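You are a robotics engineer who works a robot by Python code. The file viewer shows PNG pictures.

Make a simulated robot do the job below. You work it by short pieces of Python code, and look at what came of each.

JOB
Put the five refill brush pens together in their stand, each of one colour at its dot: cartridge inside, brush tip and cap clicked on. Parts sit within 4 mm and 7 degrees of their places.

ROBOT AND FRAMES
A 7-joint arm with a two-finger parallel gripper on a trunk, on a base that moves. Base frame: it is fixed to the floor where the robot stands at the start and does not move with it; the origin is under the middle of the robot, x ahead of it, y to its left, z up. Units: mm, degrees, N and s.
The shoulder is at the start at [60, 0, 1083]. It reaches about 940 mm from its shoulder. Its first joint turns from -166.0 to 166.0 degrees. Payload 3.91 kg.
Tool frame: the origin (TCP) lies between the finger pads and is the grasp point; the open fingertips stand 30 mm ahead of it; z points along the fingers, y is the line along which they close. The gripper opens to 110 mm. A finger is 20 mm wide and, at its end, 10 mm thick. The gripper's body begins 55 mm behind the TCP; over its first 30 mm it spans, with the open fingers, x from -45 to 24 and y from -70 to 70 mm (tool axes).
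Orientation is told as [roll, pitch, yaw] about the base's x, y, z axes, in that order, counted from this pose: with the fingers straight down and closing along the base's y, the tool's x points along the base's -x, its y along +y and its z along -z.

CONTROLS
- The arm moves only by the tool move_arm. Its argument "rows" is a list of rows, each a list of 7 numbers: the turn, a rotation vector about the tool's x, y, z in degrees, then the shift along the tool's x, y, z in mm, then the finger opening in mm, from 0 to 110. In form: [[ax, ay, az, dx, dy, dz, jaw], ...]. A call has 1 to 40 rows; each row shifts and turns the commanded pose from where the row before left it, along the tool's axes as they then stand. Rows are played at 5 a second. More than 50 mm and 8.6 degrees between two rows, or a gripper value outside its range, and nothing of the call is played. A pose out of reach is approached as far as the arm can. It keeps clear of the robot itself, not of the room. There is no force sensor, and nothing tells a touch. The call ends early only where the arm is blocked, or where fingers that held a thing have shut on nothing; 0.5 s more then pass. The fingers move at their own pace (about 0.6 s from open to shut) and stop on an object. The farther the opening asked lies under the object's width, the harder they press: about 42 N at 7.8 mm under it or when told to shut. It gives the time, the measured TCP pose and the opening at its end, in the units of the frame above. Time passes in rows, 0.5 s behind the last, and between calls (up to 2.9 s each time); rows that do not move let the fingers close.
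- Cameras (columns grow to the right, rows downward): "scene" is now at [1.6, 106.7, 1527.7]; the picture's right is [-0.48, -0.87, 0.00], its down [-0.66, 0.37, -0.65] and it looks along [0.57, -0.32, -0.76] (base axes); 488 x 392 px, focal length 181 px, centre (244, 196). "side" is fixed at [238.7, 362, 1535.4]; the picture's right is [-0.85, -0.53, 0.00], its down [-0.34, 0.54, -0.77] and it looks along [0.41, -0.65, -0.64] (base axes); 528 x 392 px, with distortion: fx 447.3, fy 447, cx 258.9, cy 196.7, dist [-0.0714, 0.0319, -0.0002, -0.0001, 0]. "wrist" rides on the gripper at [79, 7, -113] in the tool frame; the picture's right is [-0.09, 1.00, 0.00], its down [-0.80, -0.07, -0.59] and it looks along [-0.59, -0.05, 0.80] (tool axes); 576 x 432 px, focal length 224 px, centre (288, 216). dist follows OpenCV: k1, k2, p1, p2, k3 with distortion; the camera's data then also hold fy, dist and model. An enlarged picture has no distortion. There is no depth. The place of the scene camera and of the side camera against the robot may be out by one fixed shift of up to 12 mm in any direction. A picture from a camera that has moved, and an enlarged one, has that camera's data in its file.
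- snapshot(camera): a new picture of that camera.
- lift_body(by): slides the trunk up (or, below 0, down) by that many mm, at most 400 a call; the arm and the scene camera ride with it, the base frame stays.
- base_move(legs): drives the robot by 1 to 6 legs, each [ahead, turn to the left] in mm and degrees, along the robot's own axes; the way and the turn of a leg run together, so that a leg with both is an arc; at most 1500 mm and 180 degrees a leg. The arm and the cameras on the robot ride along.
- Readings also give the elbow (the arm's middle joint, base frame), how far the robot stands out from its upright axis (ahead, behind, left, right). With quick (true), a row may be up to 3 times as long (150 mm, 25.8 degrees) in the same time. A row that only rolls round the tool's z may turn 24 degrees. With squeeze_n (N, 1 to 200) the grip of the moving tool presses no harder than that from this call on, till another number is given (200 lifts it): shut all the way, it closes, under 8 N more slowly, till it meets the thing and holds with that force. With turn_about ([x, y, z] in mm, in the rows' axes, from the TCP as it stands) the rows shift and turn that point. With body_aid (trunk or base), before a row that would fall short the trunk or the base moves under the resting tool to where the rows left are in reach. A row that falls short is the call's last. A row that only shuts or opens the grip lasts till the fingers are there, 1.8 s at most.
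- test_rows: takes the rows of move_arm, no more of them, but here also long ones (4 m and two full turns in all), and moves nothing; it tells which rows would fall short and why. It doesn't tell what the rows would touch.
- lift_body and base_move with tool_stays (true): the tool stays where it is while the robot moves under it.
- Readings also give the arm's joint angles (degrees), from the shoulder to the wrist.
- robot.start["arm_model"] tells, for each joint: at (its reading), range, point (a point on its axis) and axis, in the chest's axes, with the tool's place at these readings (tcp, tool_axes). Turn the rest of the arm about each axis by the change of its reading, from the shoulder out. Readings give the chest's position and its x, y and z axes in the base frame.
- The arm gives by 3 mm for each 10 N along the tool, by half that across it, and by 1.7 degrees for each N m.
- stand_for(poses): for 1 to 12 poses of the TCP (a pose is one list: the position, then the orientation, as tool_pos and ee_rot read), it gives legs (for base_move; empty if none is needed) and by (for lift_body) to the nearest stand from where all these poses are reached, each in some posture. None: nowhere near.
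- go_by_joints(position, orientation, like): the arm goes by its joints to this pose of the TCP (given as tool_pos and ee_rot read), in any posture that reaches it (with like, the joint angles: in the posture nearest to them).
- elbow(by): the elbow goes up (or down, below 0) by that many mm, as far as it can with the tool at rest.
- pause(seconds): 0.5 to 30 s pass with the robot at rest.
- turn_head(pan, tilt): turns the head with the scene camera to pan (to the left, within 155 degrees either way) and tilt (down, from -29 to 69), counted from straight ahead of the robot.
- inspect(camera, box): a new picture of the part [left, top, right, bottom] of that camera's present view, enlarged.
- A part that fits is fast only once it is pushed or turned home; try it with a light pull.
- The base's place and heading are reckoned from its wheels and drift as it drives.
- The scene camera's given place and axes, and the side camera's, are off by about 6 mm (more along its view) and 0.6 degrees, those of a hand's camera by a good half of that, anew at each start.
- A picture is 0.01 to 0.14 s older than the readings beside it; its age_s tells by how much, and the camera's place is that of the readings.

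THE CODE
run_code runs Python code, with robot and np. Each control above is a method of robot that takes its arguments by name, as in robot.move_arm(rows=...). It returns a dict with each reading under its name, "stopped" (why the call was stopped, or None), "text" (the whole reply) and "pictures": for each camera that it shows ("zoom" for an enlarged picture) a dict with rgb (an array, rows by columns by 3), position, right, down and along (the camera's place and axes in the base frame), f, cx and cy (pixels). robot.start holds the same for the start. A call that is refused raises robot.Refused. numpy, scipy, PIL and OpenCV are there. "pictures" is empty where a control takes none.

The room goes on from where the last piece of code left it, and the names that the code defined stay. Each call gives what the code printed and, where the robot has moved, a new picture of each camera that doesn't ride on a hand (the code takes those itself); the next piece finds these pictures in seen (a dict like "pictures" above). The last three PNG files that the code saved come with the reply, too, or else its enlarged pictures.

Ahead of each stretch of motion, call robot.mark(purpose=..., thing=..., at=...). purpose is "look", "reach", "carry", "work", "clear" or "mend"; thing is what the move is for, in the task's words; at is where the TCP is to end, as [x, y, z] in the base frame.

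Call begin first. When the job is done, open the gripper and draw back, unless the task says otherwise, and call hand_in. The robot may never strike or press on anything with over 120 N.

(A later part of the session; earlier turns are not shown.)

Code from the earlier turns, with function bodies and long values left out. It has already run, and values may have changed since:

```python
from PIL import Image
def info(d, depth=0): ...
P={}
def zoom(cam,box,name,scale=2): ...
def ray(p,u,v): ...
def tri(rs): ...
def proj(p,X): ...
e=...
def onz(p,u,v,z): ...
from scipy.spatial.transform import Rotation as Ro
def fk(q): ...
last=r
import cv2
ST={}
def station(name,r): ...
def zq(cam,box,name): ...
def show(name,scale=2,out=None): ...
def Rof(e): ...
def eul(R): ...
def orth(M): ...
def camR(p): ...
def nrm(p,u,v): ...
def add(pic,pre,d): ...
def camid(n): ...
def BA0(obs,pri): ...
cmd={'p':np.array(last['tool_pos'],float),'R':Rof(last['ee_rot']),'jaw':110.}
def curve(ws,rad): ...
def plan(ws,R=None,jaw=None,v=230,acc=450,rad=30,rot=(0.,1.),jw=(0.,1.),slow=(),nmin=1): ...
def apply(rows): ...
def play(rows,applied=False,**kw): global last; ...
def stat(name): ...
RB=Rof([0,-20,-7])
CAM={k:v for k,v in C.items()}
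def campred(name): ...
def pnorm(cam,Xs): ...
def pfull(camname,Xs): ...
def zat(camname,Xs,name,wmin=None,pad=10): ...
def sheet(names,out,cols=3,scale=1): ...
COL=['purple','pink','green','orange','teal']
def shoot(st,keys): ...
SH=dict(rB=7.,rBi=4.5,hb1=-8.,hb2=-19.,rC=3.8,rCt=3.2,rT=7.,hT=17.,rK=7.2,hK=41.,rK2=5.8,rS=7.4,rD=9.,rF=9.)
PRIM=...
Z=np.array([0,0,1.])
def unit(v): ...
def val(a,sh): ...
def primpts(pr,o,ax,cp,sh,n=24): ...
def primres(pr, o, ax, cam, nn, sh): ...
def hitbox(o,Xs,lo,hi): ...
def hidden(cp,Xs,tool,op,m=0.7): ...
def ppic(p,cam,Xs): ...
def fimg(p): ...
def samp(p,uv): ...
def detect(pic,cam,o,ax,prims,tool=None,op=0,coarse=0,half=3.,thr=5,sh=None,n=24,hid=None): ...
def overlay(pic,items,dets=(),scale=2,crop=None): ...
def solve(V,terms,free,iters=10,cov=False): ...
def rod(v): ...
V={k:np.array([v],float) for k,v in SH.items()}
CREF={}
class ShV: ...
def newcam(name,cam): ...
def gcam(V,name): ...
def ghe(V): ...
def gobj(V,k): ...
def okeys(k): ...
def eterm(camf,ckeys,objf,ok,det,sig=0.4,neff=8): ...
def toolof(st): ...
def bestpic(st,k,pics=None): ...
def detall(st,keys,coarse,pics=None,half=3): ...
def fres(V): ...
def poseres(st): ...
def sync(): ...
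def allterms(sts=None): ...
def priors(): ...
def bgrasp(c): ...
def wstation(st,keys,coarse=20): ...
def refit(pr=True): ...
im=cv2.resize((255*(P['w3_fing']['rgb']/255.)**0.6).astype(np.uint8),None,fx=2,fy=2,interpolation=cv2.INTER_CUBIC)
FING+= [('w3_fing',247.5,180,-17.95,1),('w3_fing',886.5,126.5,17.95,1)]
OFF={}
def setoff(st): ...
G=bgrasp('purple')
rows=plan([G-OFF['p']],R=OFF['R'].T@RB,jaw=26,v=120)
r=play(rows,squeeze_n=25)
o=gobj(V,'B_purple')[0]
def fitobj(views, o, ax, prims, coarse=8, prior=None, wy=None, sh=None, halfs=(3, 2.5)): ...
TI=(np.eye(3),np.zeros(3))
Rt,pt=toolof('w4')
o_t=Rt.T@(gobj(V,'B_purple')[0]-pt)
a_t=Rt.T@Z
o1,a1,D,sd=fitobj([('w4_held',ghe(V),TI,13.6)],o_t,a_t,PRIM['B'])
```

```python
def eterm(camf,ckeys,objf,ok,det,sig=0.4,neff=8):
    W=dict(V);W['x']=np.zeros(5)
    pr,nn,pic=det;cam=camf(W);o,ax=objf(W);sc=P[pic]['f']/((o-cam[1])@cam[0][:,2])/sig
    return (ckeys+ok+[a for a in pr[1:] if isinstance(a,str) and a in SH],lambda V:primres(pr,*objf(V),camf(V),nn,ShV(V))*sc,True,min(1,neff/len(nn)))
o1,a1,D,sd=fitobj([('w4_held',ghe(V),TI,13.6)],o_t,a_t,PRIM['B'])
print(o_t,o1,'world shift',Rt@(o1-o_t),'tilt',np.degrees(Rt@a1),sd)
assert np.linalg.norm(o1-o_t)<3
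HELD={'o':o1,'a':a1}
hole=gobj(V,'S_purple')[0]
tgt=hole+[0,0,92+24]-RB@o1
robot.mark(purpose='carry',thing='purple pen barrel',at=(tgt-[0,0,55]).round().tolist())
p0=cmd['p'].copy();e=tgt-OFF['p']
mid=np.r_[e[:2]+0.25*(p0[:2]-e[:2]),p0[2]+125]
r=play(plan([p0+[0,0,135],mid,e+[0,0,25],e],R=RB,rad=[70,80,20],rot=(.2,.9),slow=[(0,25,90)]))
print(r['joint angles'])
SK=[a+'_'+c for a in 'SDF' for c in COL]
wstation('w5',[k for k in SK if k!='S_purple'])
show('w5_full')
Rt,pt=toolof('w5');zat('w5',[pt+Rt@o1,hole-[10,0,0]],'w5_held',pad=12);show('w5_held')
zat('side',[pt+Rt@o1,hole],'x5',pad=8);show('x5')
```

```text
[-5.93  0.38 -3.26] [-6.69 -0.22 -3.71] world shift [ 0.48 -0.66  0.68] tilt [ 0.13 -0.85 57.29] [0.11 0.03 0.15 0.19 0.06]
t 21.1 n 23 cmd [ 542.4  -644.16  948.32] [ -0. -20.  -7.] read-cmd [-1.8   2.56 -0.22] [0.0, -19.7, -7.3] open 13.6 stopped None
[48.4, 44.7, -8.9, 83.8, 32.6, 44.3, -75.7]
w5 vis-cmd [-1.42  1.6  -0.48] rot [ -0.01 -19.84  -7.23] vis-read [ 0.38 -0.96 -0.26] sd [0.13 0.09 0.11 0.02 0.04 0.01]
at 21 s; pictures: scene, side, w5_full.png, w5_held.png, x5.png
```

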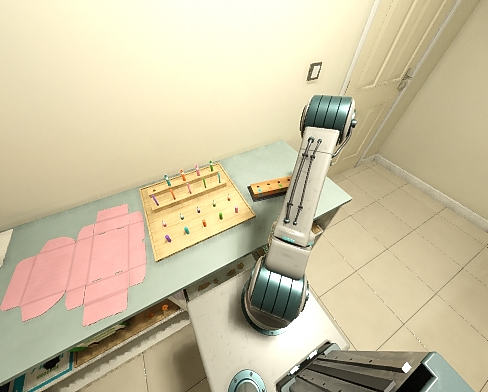

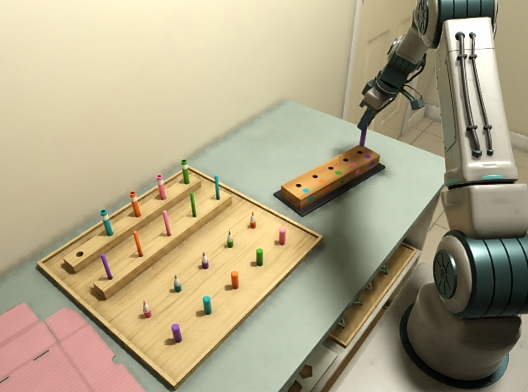

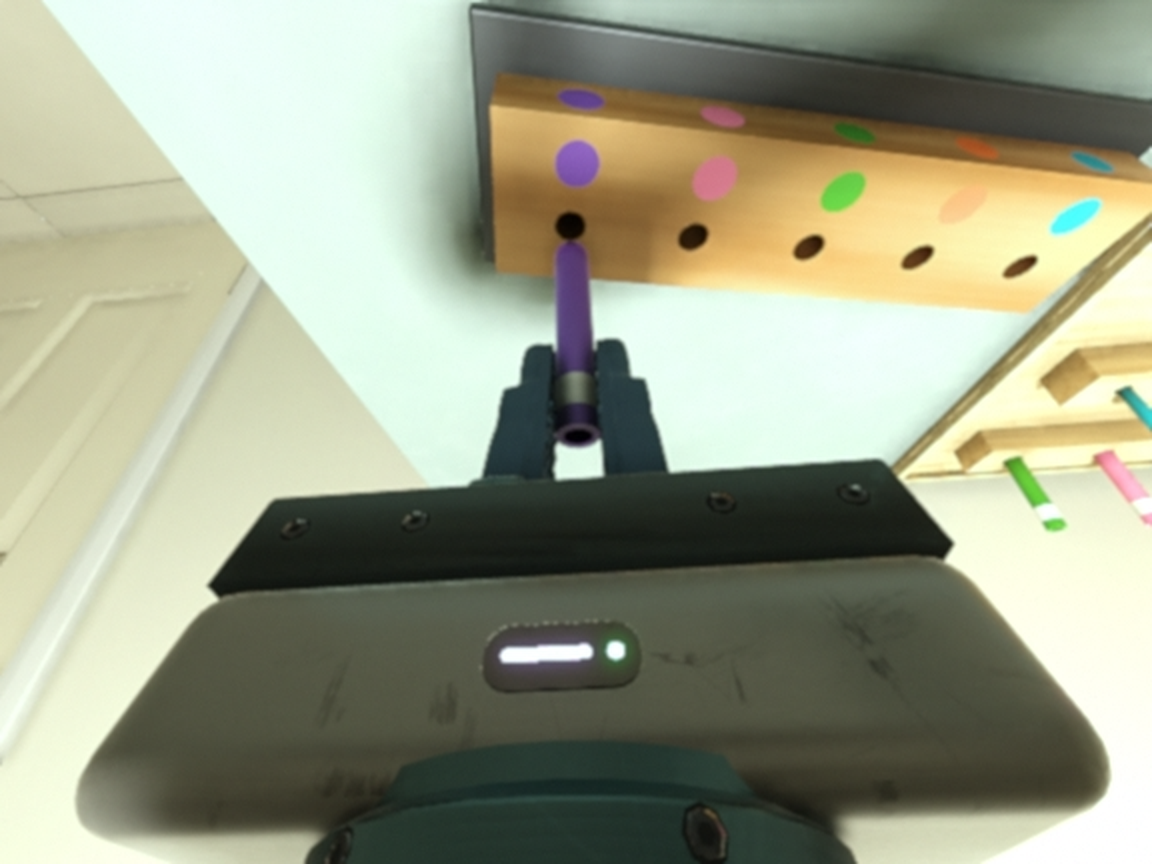

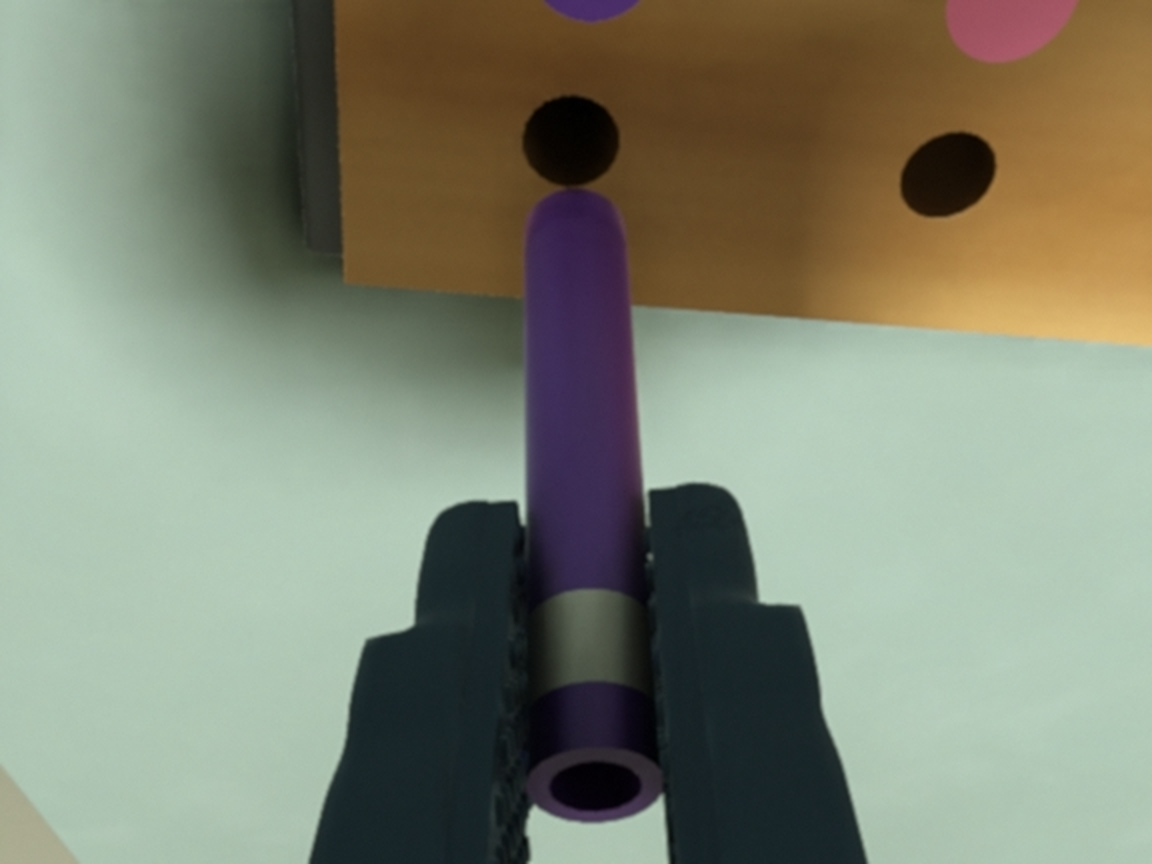

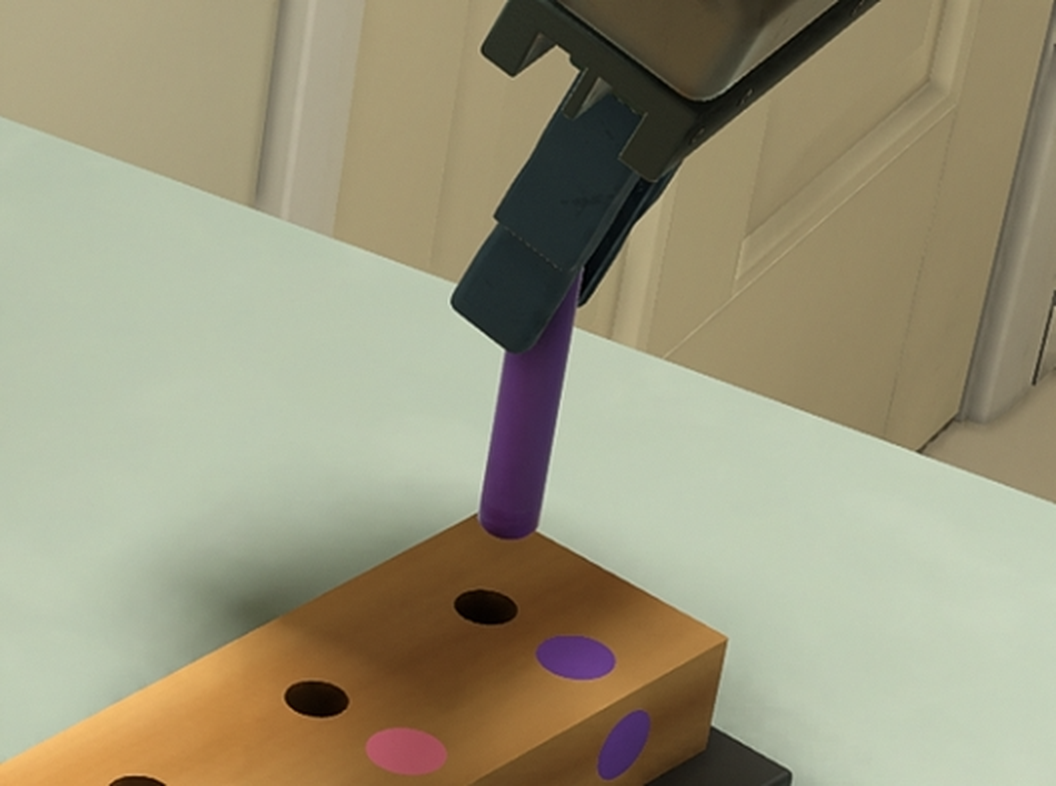

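```python
for k in ('B_green',):
    o=gobj(V,k)[0];zat('w5',[o,o-70*Z],'w5_'+k)
detall('w5',['S_purple','B_green'],6)
refit()
PB=[('l','rB',-84,-21)]+PRIM['B'][1:]
tl=toolof('w5');Rt,pt=tl
for views in ([('w5_held',CAM['w5'],tl,13.6)],[('w5_held',CAM['w5'],tl,13.6),('x5',CAM['side'],tl,13.6)]):
    o,a,D,sd=fitobj(views,pt+Rt@o1,Rt@a1,PB,coarse=3)
    hole=gobj(V,'S_purple')[0]
    print('top',o-hole,'bottom',o-90*a-hole,'tilt',np.degrees(a[:2]),sd,'in tool',Rt.T@(o-pt),Rt.T@a)
sheet([overlay('w5_held',[(CAM['w5'],o,a,PB+[('c',5.5,-92,'near')]),(CAM['w5'],hole,Z,PRIM['S'])],D,scale=1),overlay('x5',[(CAM['side'],o,a,PB[:1]+[('c',5.5,-92,'near')]),(CAM['side'],hole,Z,PRIM['S'])],D,scale=2,crop=True)],'a',cols=2,scale=1.3)
```

```text
{'rB': 6.93, 'rBi': 4.65, 'hb1': -8.12, 'hb2': -20.26, 'rC': 3.94, 'rCt': 2.96, 'rT': 6.82, 'hT': 17.0, 'rK': 7.06, 'hK': 41.53, 'rK2': 6.93, 'rS': 7.19, 'rD': 8.96, 'rF': 8.97}
he [-2.36 -1.31 -1.56 -0.18 -0.13  0.05] stand [ 584.21 -533.02  838.24  -18.55] z [899.02] [904.84] [806.48]
w1 vis-read [0.32 1.19 0.32 0.   0.14 0.01] vis-cmd 
w2 vis-read [ 0.37  0.2  -1.37  0.05 -0.04  0.08] vis-cmd (array([-1.43,  1.7 , -0.17]), array([ 0.08,  0.15, -0.22]))
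w3 vis-read [ 0.04 -0.68  0.35 -0.07  0.03 -0.04] vis-cmd (array([0.45, 1.75, 0.09]), array([-0.23,  0.25, -0.2 ]))
w4 vis-read [-1.03 -0.12  1.09  0.02 -0.02 -0.08] vis-cmd (array([-0.56,  1.46,  0.57]), array([0.07, 0.17, 0.04]))
w5 vis-read [ 0.31 -0.66 -0.41 -0.02 -0.1   0.05] vis-cmd (array([-1.5 ,  1.91, -0.63]), array([ 0.02,  0.2 , -0.25]))
top [ -1.28  -0.07 115.05] bottom [-2.02  0.35 25.05] tilt [ 0.47 -0.27] [0.19 0.05 0.14 0.24 0.07] in tool [-6.77 -0.16 -3.52] [-0.35 -0.   -0.94]
top [ -1.31  -0.07 115.06] bottom [-1.95  0.33 25.07] tilt [ 0.41 -0.26] [0.17 0.05 0.12 0.17 0.06] in tool [-6.74 -0.16 -3.55] [-0.35 -0.   -0.94]
at 21 s; pictures: a.png
```

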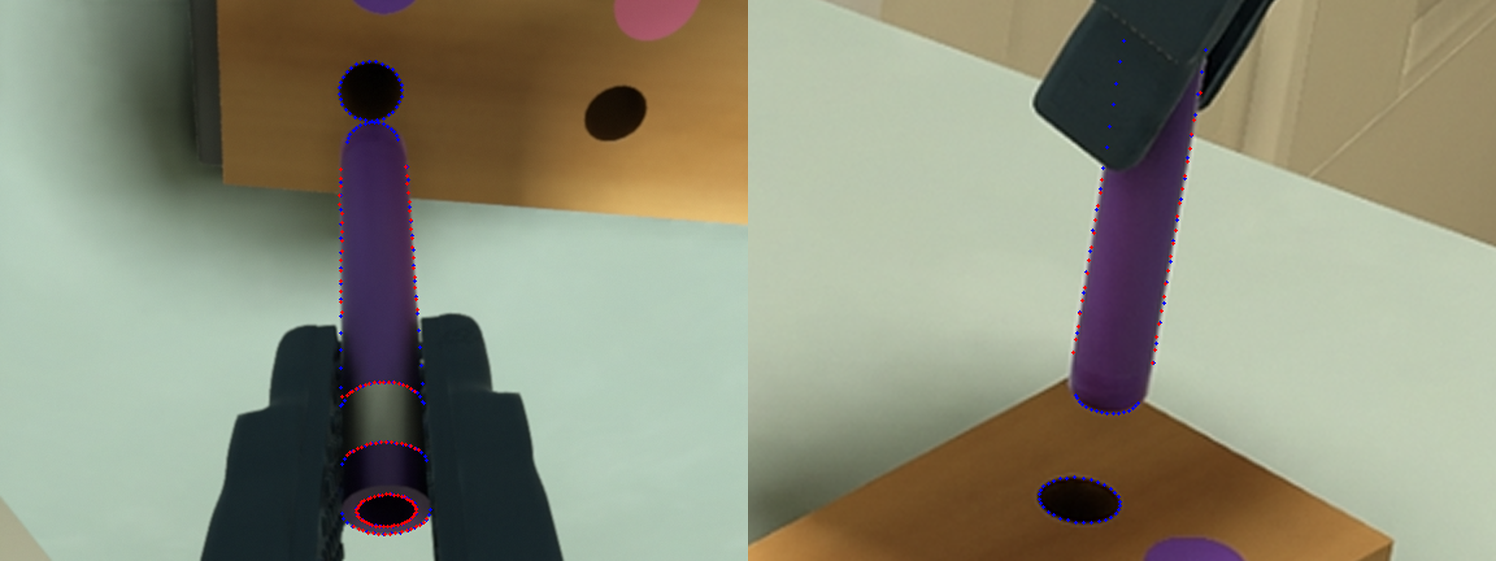

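```python
def align(a,b):
    c=np.cross(a,b);return Ro.from_rotvec(c/max(np.linalg.norm(c),1e-12)*np.arcsin(min(1,np.linalg.norm(c)))).as_matrix()
def goal(st,ptn,a,target,at=Z):
    # commanded pose that brings point ptn (axis a) of the held part to target (axis at)
    Rt,pt=toolof(st);dR=align(a,at);pn=target-dR@(ptn-pt)
    return ST[st]['cp']+(pn-pt),dR@ST[st]['cR']
HELD={'o':Rt.T@(o-pt),'a':Rt.T@a}
p,R=goal('w5',o-92*a,a,hole+[0,0,2.5])
r=play(plan([p],R=R,v=80))
def heldB(st,c,side=True):
    tl=toolof(st);Rt,pt=tl;hole=gobj(V,'S_'+c)[0];o=pt+Rt@HELD['o'];a=Rt@HELD['a'];op=ST[st]['opening']
    L=min(84,o[2]-hole[2]-6);pb=[('l','rB',-L,-21)]+PRIM['B'][1:]
    zat(st,[o,o-(L+10)*a],st+'_held',pad=12);views=[(st+'_held',CAM[st],tl,op)]
    if side: zat('side',[o,hole],'x'+st,pad=8);views.append(('x'+st,CAM['side'],tl,op,pb[:1]))
    o,a,D,sd=fitobj(views,o,a,pb,coarse=8)
    print('top',o-hole,'bottom',o-92*a-hole,'tilt',np.degrees(a[:2]),'sd',sd,'in tool',Rt.T@(o-pt),np.degrees(Rt.T@a-HELD['a']))
    sheet([overlay(v[0],[(v[1],o,a,pb),(v[1],hole,Z,PRIM['S'])],D,scale=1) for v in views],'a',cols=2)
    HELD.update(o=Rt.T@(o-pt),a=Rt.T@a)
    return o,a
wstation('w6',[k for k in SK if k!='S_purple'])
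o,a=heldB('w6','purple')
```

```text
t 22.1 n 3 cmd [ 543.76 -644.12  927.71] [ -0.22 -20.43  -6.92] read-cmd [-1.26  2.02 -0.51] [-0.1, -20.4, -7.1] open 13.6 stopped None
w6 vis-cmd [-1.18  1.6  -1.24] rot [ -0.27 -20.28  -7.17] vis-read [ 0.08 -0.43 -0.73] sd [0.11 0.08 0.09 0.02 0.04 0.01]
top [ 0.17 -0.28 93.97] bottom [ 0.39 -0.4   1.97] tilt [-0.14  0.08] sd [0.15 0.04 0.1  0.15 0.06] in tool [-6.63 -0.15 -3.68] [ 0.1   0.01 -0.04]
at 22 s; pictures: scene, side, a.png
```

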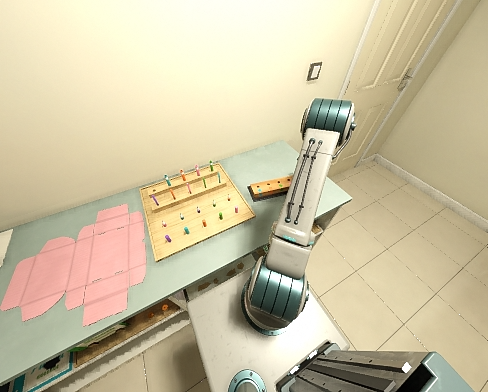

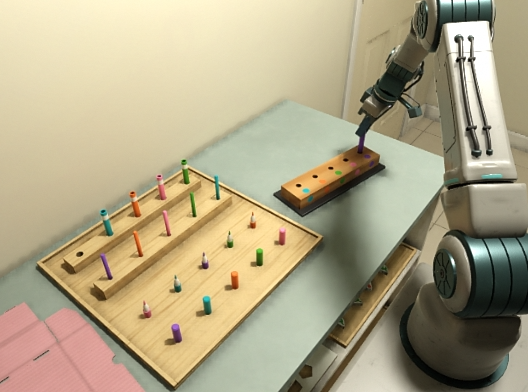

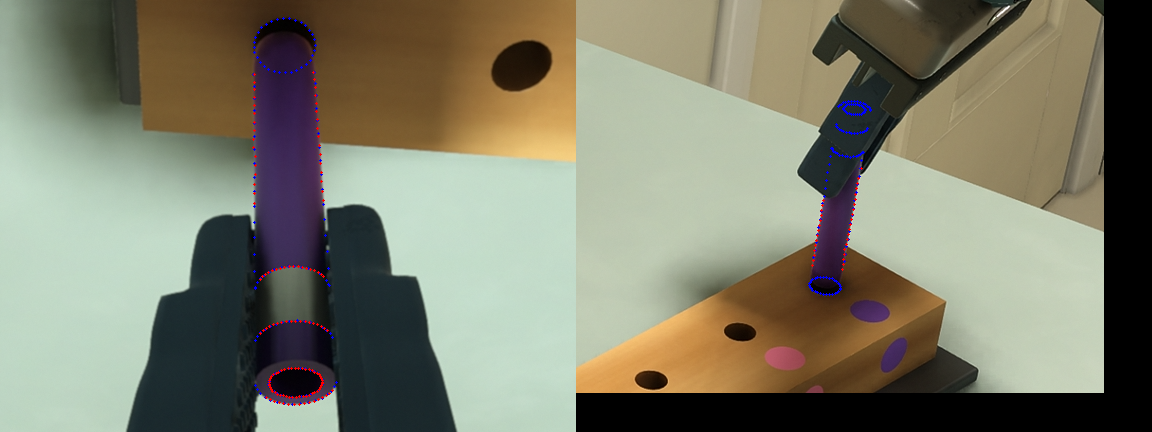

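```python
p1,R=goal('w6',o-92*a,a,hole+[0,0,-3]);p2,R=goal('w6',o-92*a,a,hole+[0,0,-30])
r=play(plan([p1,p2],R=R,v=45,rad=2,rot=(0,.2)))
wstation('w7',[k for k in SK if k!='S_purple'])
o,a=heldB('w7','purple')
```

```text
t 23.3 n 5 cmd [ 543.58 -643.83  895.75] [ -0.15 -20.29  -6.95] read-cmd [-0.28  1.93 -0.45] [-0.1, -20.4, -7.1] open 13.6 stopped None
w7 vis-cmd [-0.88  1.57 -0.21] rot [ -0.22 -20.24  -7.19] vis-read [-0.61 -0.37  0.24] sd [0.09 0.06 0.08 0.02 0.03 0.01]
top [ 0.15 -0.   63.14] bottom [  0.5   -0.07 -28.86] tilt [-0.21  0.04] sd [0.12 0.03 0.08 0.15 0.06] in tool [-6.54 -0.15 -3.81] [ 0.1   0.   -0.04]
at 23 s; pictures: scene, side, a.png
```

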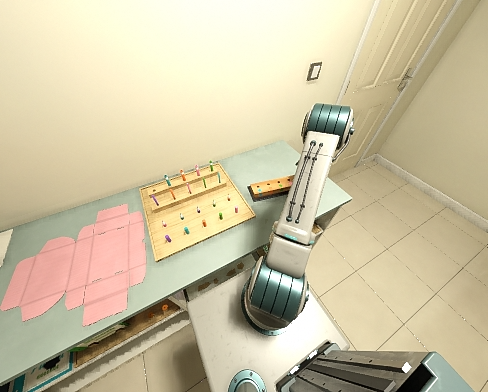

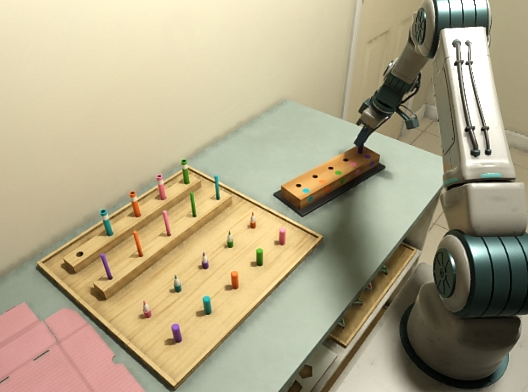

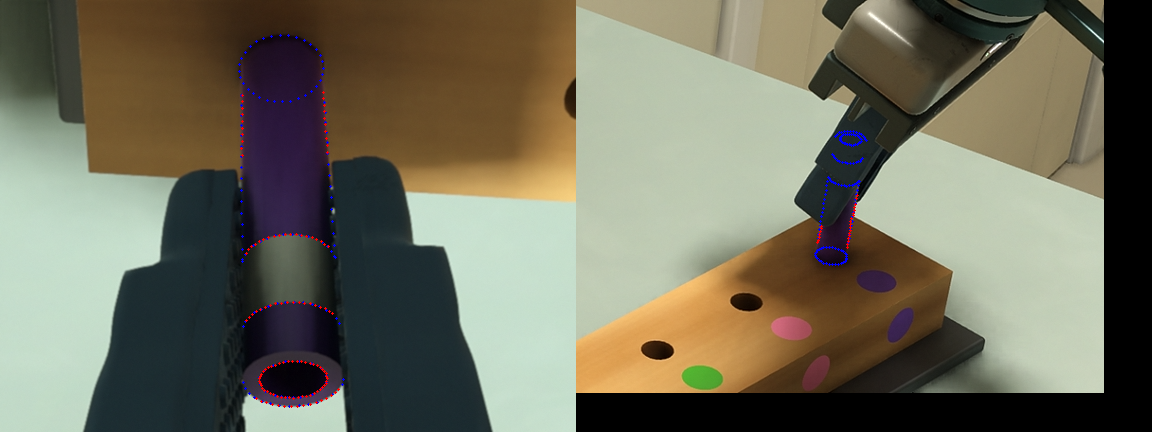

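```python
r=play(plan([cmd['p']-[0,0,3.5]],v=20))
wstation('w8',[k for k in SK if k!='S_purple'])
o,a=heldB('w8','purple')
```

```text
t 24.0 n 2 cmd [ 543.58 -643.83  892.25] [ -0.15 -20.29  -6.95] read-cmd [-1.78  1.43  0.05] [-0.2, -20.2, -7.3] open 13.6 stopped None
w8 vis-cmd [-0.93  1.47  0.14] rot [ -0.26 -20.22  -7.17] vis-read [0.85 0.04 0.09] sd [0.08 0.06 0.07 0.02 0.03 0.01]
top [ 0.11 -0.09 59.99] bottom [  0.4   -0.2  -32.01] tilt [-0.18  0.07] sd [0.12 0.03 0.08 0.15 0.06] in tool [-6.54 -0.14 -3.81] [-0.01 -0.    0.  ]
at 24 s; pictures: scene, side, a.png
```

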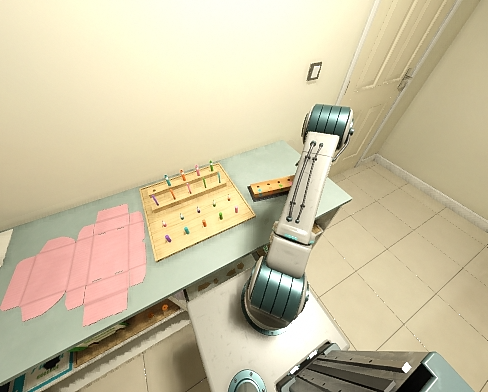

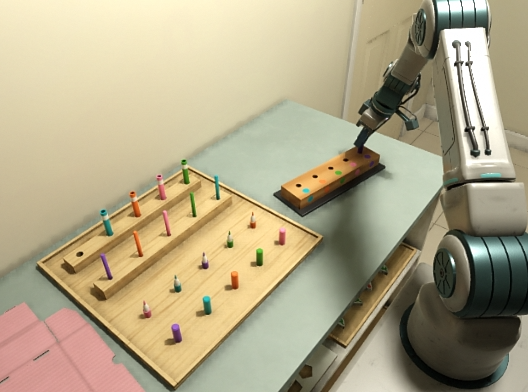

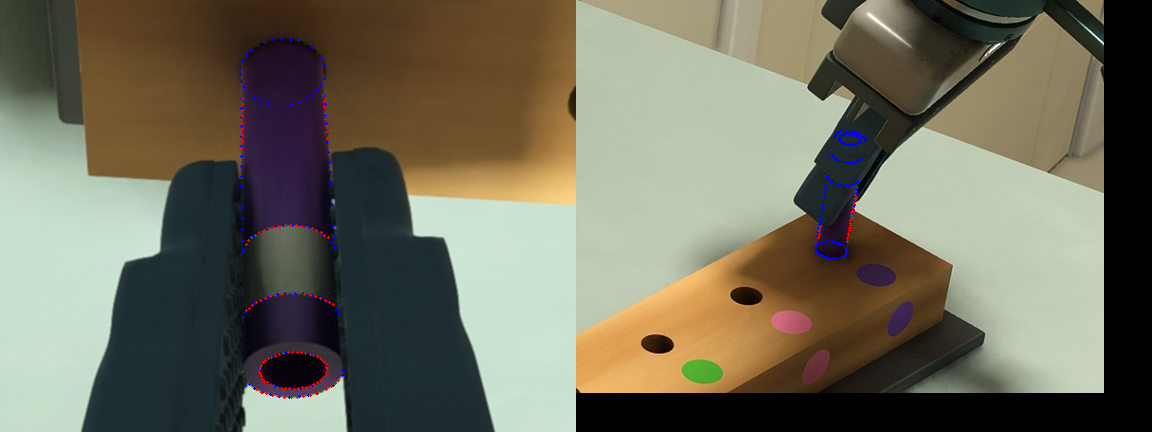

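```python
r=play(plan([cmd['p']-[0,0,3.]],v=20))
wstation('w9',[k for k in SK if k!='S_purple'])
o,a=heldB('w9','purple')
```

```text
t 24.3 n 1 cmd [ 543.58 -643.83  889.25] [ -0.15 -20.29  -6.95] read-cmd [-1.88  1.53  2.95] [-0.2, -20.2, -7.2] open 13.6 stopped None
w9 vis-cmd [-1.03  1.53  3.07] rot [ -0.31 -20.32  -7.14] vis-read [ 0.84 -0.01  0.12] sd [0.08 0.06 0.07 0.02 0.03 0.01]
top [ 0.01 -0.03 59.92] bottom [  0.45  -0.23 -32.08] tilt [-0.28  0.13] sd [0.12 0.03 0.08 0.15 0.06] in tool [-6.55 -0.14 -3.81] [ 0.01  0.   -0.  ]
at 24 s; pictures: scene, side, a.png
```

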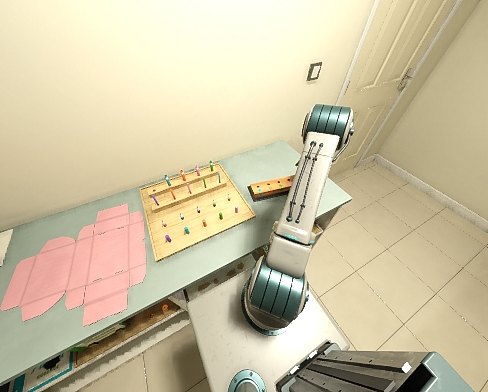

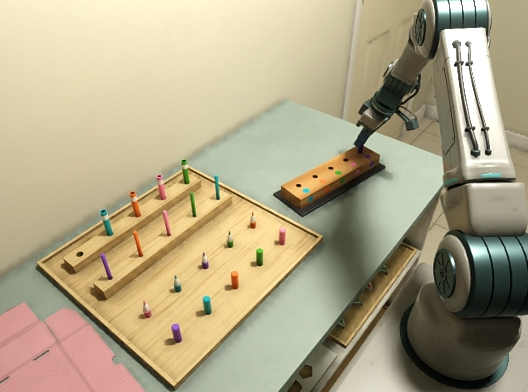

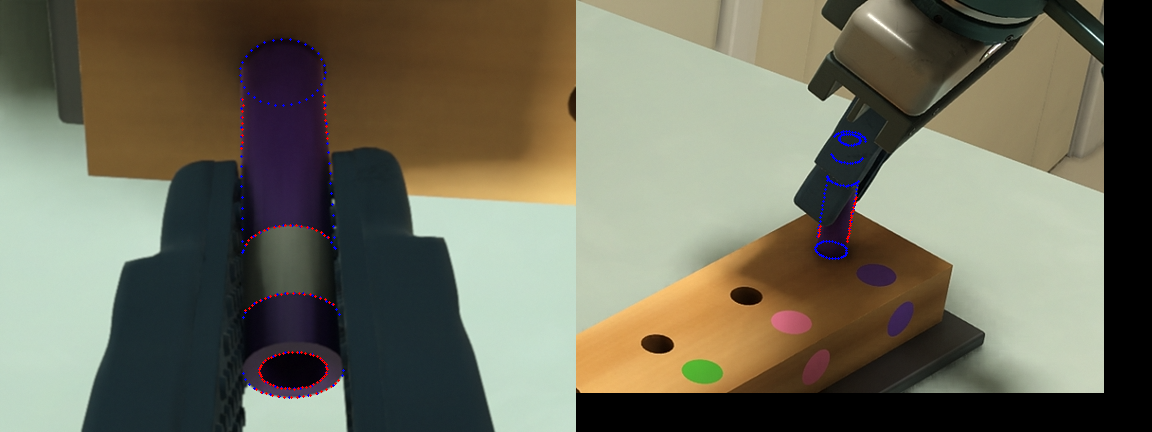

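```python
refit(False)
OP=np.array([-0.9,1.6,0.]);OR=rod([0,.17,-.2])
NS=[9]
def ns():NS[0]+=1;return 'w%d'%NS[0]
def release(thing,up,unload=1.5,jaw=32,toward=None):
    p0=cmd['p'].copy();e=p0+[0,0,up]
    robot.mark(purpose='clear',thing=thing,at=e.round().tolist())
    rows=[[0.,0.,0.]+[float(x) for x in cmd['R'].T@[0,0,unload]]+[float(jaw)],[0.]*6+[float(jaw)]];apply(rows)
    r2=plan([e],v=200);apply(r2)
    return play(rows+r2,applied=True)
def pickB(c):
    G=bgrasp(c)-OP;p0=cmd['p'].copy()
    robot.mark(purpose='reach',thing=c+' pen barrel',at=G.round().tolist())
    rows=plan([np.r_[G[:2],985],G],R=OR.T@RB,jaw=30,rad=[45],rot=(0,.7),slow=[(-30,0,90)]);rows.append([0.]*7)
    r=play(rows,squeeze_n=25)
    assert 12.5<r['opening']<14.5 and not r['stopped']
def carryB(c,keys):
    HELD.update(o=np.array([-5.4,-.15,-4.2]),a=RB.T@Z)
    hole=gobj(V,'S_'+c)[0];e=hole+[0,0,92+12]-RB@HELD['o']-OP;p0=cmd['p'].copy()
    robot.mark(purpose='carry',thing=c+' pen barrel',at=(e-[0,0,44]).round().tolist())
    mid=np.r_[e[:2]+0.3*(p0[:2]-e[:2]),p0[2]+122]
    r=play(plan([p0+[0,0,135],mid,e+[0,0,30],e],rad=[70,80,25],slow=[(0,25,90)]))
    st=ns();wstation(st,keys);return (st,*heldB(st,c))
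def skeys(filled):return [k for k in SK if not(k[0]=='S' and k[2:] in filled)]
release('purple pen barrel',62,unload=2.5)
pickB('pink')
st,o,a=carryB('pink',skeys(['purple','pink']))
show(st+'_full')
```

```text
t 26.0 n 6 cmd [ 543.58 -643.83  951.25] [ -0.15 -20.29  -6.95] read-cmd [-0.58  1.43 -0.45] [-0.2, -20.2, -7.2] open 32.3 stopped None
t 31.0 n 18 cmd [ 880.39 -212.52  893.43] [  0.02 -20.17  -6.81] read-cmd [-1.19  0.42  1.07] [0.2, -20.3, -7.0] open 13.3 stopped None
t 34.8 n 17 cmd [ 562.91 -588.88  936.47] [  0.02 -20.17  -6.81] read-cmd [-1.31  1.18 -0.77] [0.2, -20.3, -7.0] open 13.3 stopped None
w10 vis-cmd [-1.47  1.09 -1.07] rot [  0.22 -20.29  -6.95] vis-read [-0.17 -0.08 -0.3 ] sd [0.12 0.09 0.08 0.02 0.04 0.01]
top [ -0.55  -0.47 101.34] bottom [-0.84  0.26  9.35] tilt [ 0.18 -0.45] sd [0.14 0.04 0.1  0.15 0.06] in tool [-4.89 -0.11 -2.68] [-0.49 -0.22  0.18]
at 35 s; pictures: scene, side, a.png, w10_full.png
```

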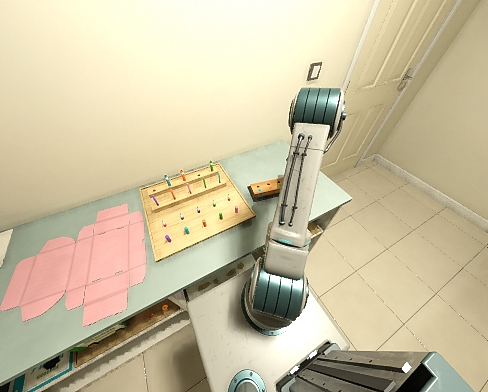

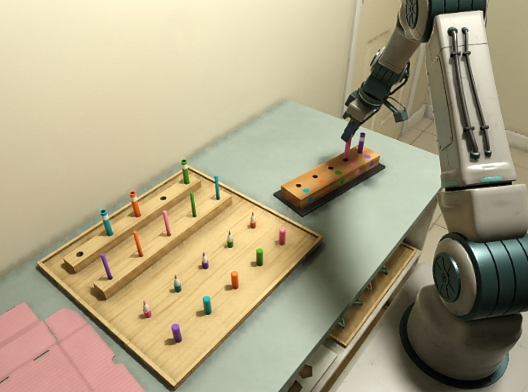

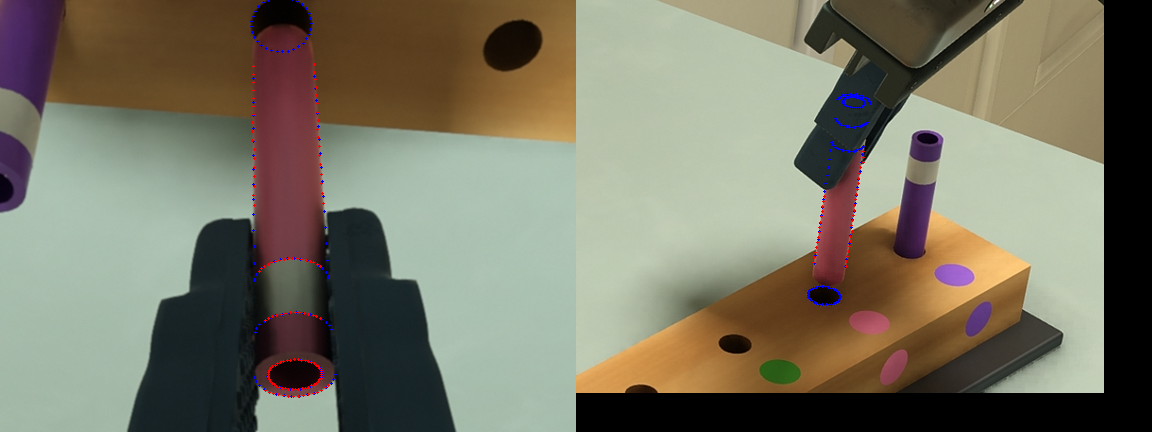

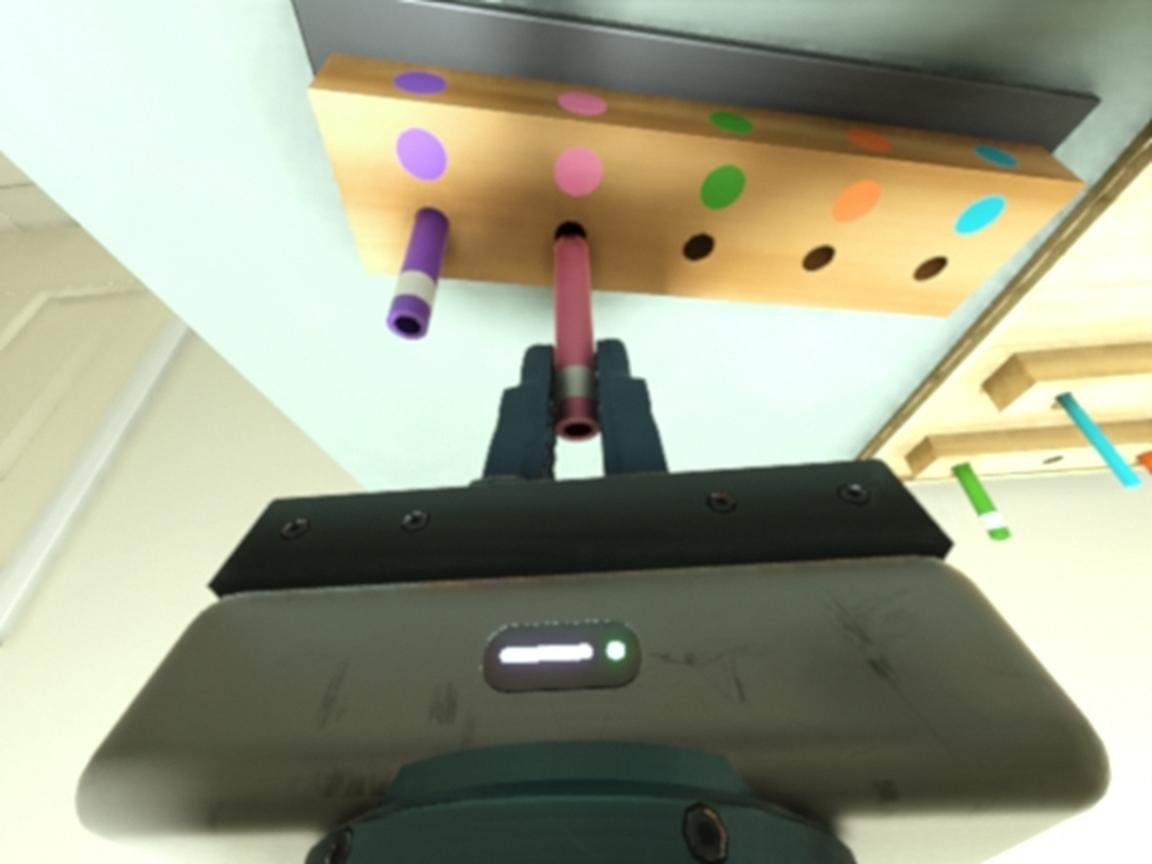

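```python
def updoff(st):
    global OP,OR
    Rt,pt=toolof(st);OP=pt-ST[st]['cp'];OR=Rt@ST[st]['cR'].T
def insertB(st,o,a,c,keys):
    global OP
    hole=gobj(V,'S_'+c)[0];updoff(st);OP=OP+[.4,0,.7]
    assert np.linalg.norm((o-92*a-hole)[:2])<4
    p1,R=goal(st,o-92*a,a,hole+[0,0,3]);p2,R=goal(st,o-92*a,a,hole+[0,0,-34])
    r=play(plan([p1,p2],R=R,v=55,rad=2,rot=(0,.12),slow=[(0,14,30)]))
    s2=ns();wstation(s2,keys);o,a=heldB(s2,c,side=False)
    assert abs(o[2]-hole[2]-60)<1
insertB(st,o,a,'pink',skeys(COL[:2]))
release('pink pen barrel',62,unload=1)
pickB('green')
st,o,a=carryB('green',skeys(COL[:3]))
```

```text
t 36.2 n 6 cmd [ 563.47 -588.44  893.11] [ -0.44 -20.4   -6.65] read-cmd [-1.57  0.94  0.99] [-0.5, -20.5, -6.7] open 13.3 stopped None
w11 vis-cmd [-1.5   1.71  0.93] rot [ -0.39 -20.44  -6.75] vis-read [ 0.07  0.78 -0.06] sd [0.08 0.06 0.06 0.02 0.03 0.01]
top [-0.08  0.64 60.03] bottom [  0.03   0.45 -31.97] tilt [-0.07  0.12] sd [0.13 0.03 0.09 0.16 0.06] in tool [-4.84 -0.1  -2.74] [ 0.16 -0.03 -0.06]
t 38.1 n 6 cmd [ 563.47 -588.44  955.11] [ -0.44 -20.4   -6.65] read-cmd [-1.17 -0.36  0.19] [-0.6, -20.5, -6.7] open 32.4 stopped None
t 42.7 n 16 cmd [ 871.12 -291.44  893.8 ] [ -0.2  -19.87  -6.86] read-cmd [-0.02  0.64  0.7 ] [-0.3, -19.8, -6.9] open 13.3 stopped None
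t 46.2 n 15 cmd [ 581.55 -533.38  936.84] [ -0.2  -19.87  -6.86] read-cmd [-1.95  1.58 -0.84] [-0.3, -19.8, -6.9] open 13.3 stopped None
w12 vis-cmd [-1.41  0.99 -0.45] rot [ -0.23 -19.73  -6.85] vis-read [ 0.54 -0.6   0.39] sd [0.14 0.1  0.07 0.03 0.04 0.01]
top [ -0.46   0.02 101.58] bottom [-0.91 -0.3   9.58] tilt [0.28 0.2 ] sd [0.15 0.04 0.1  0.16 0.06] in tool [-4.46 -0.06 -2.07] [ 0.01  0.02 -0.  ]
at 46 s; pictures: scene, side, a.png
```

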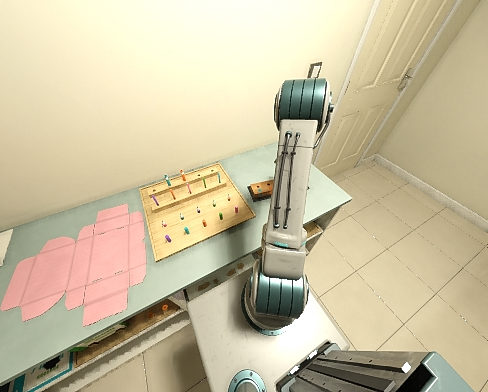

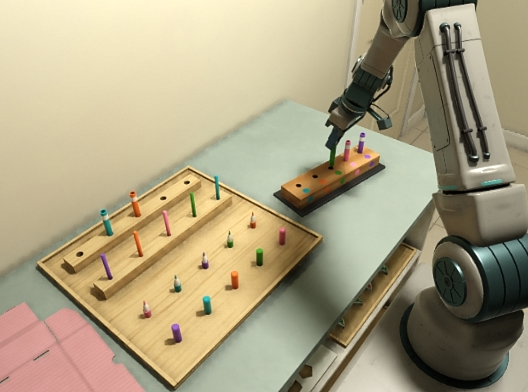

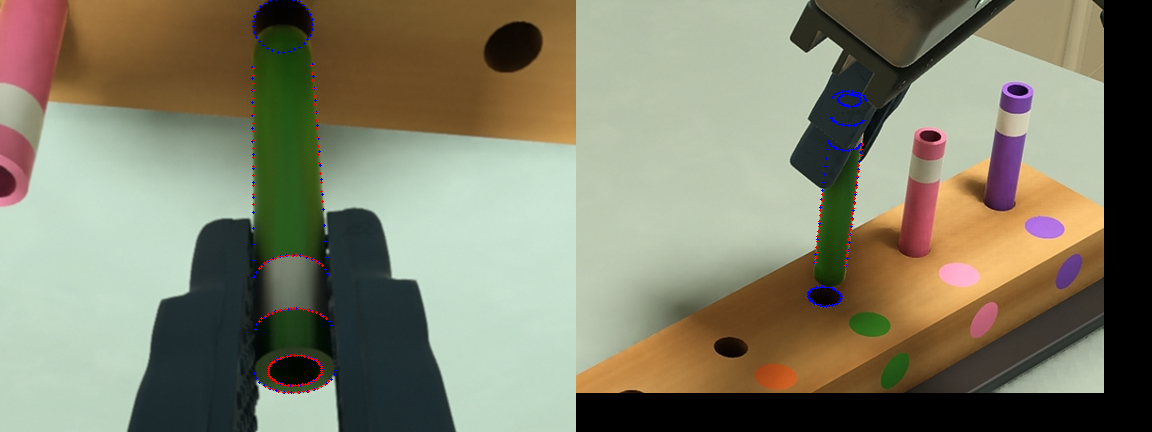

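```python
insertB(st,o,a,'green',skeys(COL[:3]))
release('green pen barrel',62,unload=1)
OP=OP+[.6,0,.3]
pickB('orange')
OP=OP-[1,0,.8]
st,o,a=carryB('orange',skeys(COL[:4]))
```

```text
t 47.6 n 6 cmd [ 582.02 -533.39  893.25] [  0.05 -20.13  -6.94] read-cmd [-0.12  0.99  1.35] [0.2, -20.1, -7.0] open 13.3 stopped None
w13 vis-cmd [-1.22  0.68  1.49] rot [  0.27 -19.98  -7.02] vis-read [-1.1  -0.31  0.13] sd [0.09 0.06 0.06 0.02 0.04 0.01]
top [ 0.11 -0.32 60.01] bottom [  0.34  -0.04 -31.99] tilt [-0.14 -0.17] sd [0.13 0.03 0.09 0.16 0.06] in tool [-4.41 -0.06 -2.16] [ 0.12  0.05 -0.04]
t 49.5 n 6 cmd [ 582.02 -533.39  955.25] [  0.05 -20.13  -6.94] read-cmd [-0.72 -0.01 -0.35] [0.2, -20.1, -7.0] open 32.3 stopped None
t 54.2 n 17 cmd [ 889.46 -132.54  892.88] [  0.03 -20.14  -7.01] read-cmd [0.14 1.34 1.02] [0.1, -19.9, -7.1] open 13.5 stopped None
t 57.9 n 16 cmd [ 600.34 -478.29  936.72] [  0.03 -20.14  -7.01] read-cmd [-0.94  1.69  1.18] [0.0, -20.1, -7.1] open 13.5 stopped None
w14 vis-cmd [-0.92  1.14 -0.04] rot [  0.13 -20.03  -7.05] vis-read [ 0.03 -0.55 -1.21] sd [0.15 0.09 0.08 0.02 0.04 0.01]
top [ -0.11   0.27 103.19] bottom [-0.28  0.76 11.19] tilt [ 0.1  -0.31] sd [0.14 0.04 0.1  0.15 0.06] in tool [-4.47 -0.1  -3.44] [-0.16 -0.17  0.06]
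at 58 s; pictures: scene, side, a.png
```

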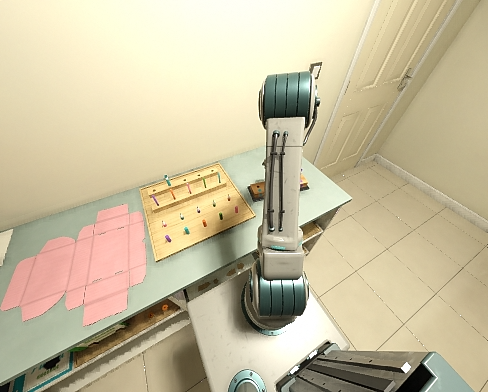

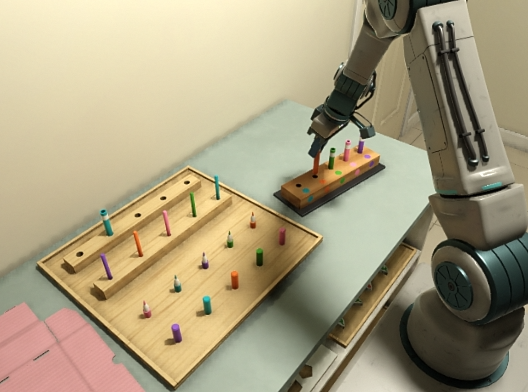

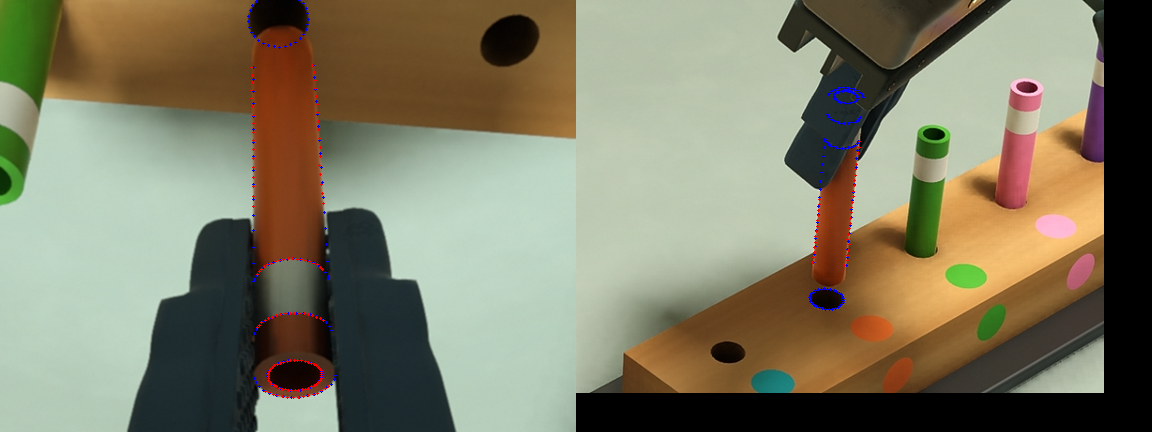

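```python
insertB(st,o,a,'orange',skeys(COL[:4]))
release('orange pen barrel',62,unload=1)
OP=np.array([-.3,1.2,.6])
pickB('teal')
OP=np.array([-1,1.2,-.4])
st,o,a=carryB('teal',skeys(COL[:5]))
show(st+'_full')
```

```text
t 59.4 n 6 cmd [ 600.47 -478.59  891.53] [ -0.28 -20.29  -6.9 ] read-cmd [-0.77  1.69  2.67] [-0.1, -20.6, -6.9] open 13.5 stopped None
w15 vis-cmd [-1.21  1.11  1.87] rot [ -0.06 -20.41  -6.88] vis-read [-0.45 -0.58 -0.81] sd [0.11 0.09 0.07 0.03 0.04 0.01]
top [-0.37 -0.   59.96] bottom [  0.18  -0.13 -32.04] tilt [-0.34  0.08] sd [0.13 0.03 0.09 0.17 0.06] in tool [-4.44 -0.08 -3.5 ] [ 0.09  0.16 -0.03]
t 61.3 n 6 cmd [ 600.47 -478.59  953.53] [ -0.28 -20.29  -6.9 ] read-cmd [-0.97  1.09 -0.13] [-0.2, -20.6, -6.9] open 32.3 stopped None
t 66.3 n 18 cmd [898.79 -53.21 892.83] [ -0.1  -20.12  -6.96] read-cmd [0.61 1.51 1.27] [-0.1, -19.9, -7.1] open 13.2 stopped None
t 70.3 n 17 cmd [ 618.4  -423.52  936.87] [ -0.1  -20.12  -6.96] read-cmd [-2.7   1.02  0.73] [-0.1, -19.9, -7.1] open 13.2 stopped None
w16 vis-cmd [-2.61  1.99 -0.06] rot [ -0.06 -19.82  -7.03] vis-read [ 0.09  0.97 -0.79] sd [0.2  0.12 0.11 0.03 0.06 0.01]
top [ -1.85   0.87 103.61] bottom [-2.19  1.04 11.61] tilt [ 0.21 -0.11] sd [0.14 0.04 0.1  0.15 0.06] in tool [-4.91 -0.11 -3.61] [-0.04 -0.13  0.02]
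at 70 s; pictures: scene, side, a.png, w16_full.png
```

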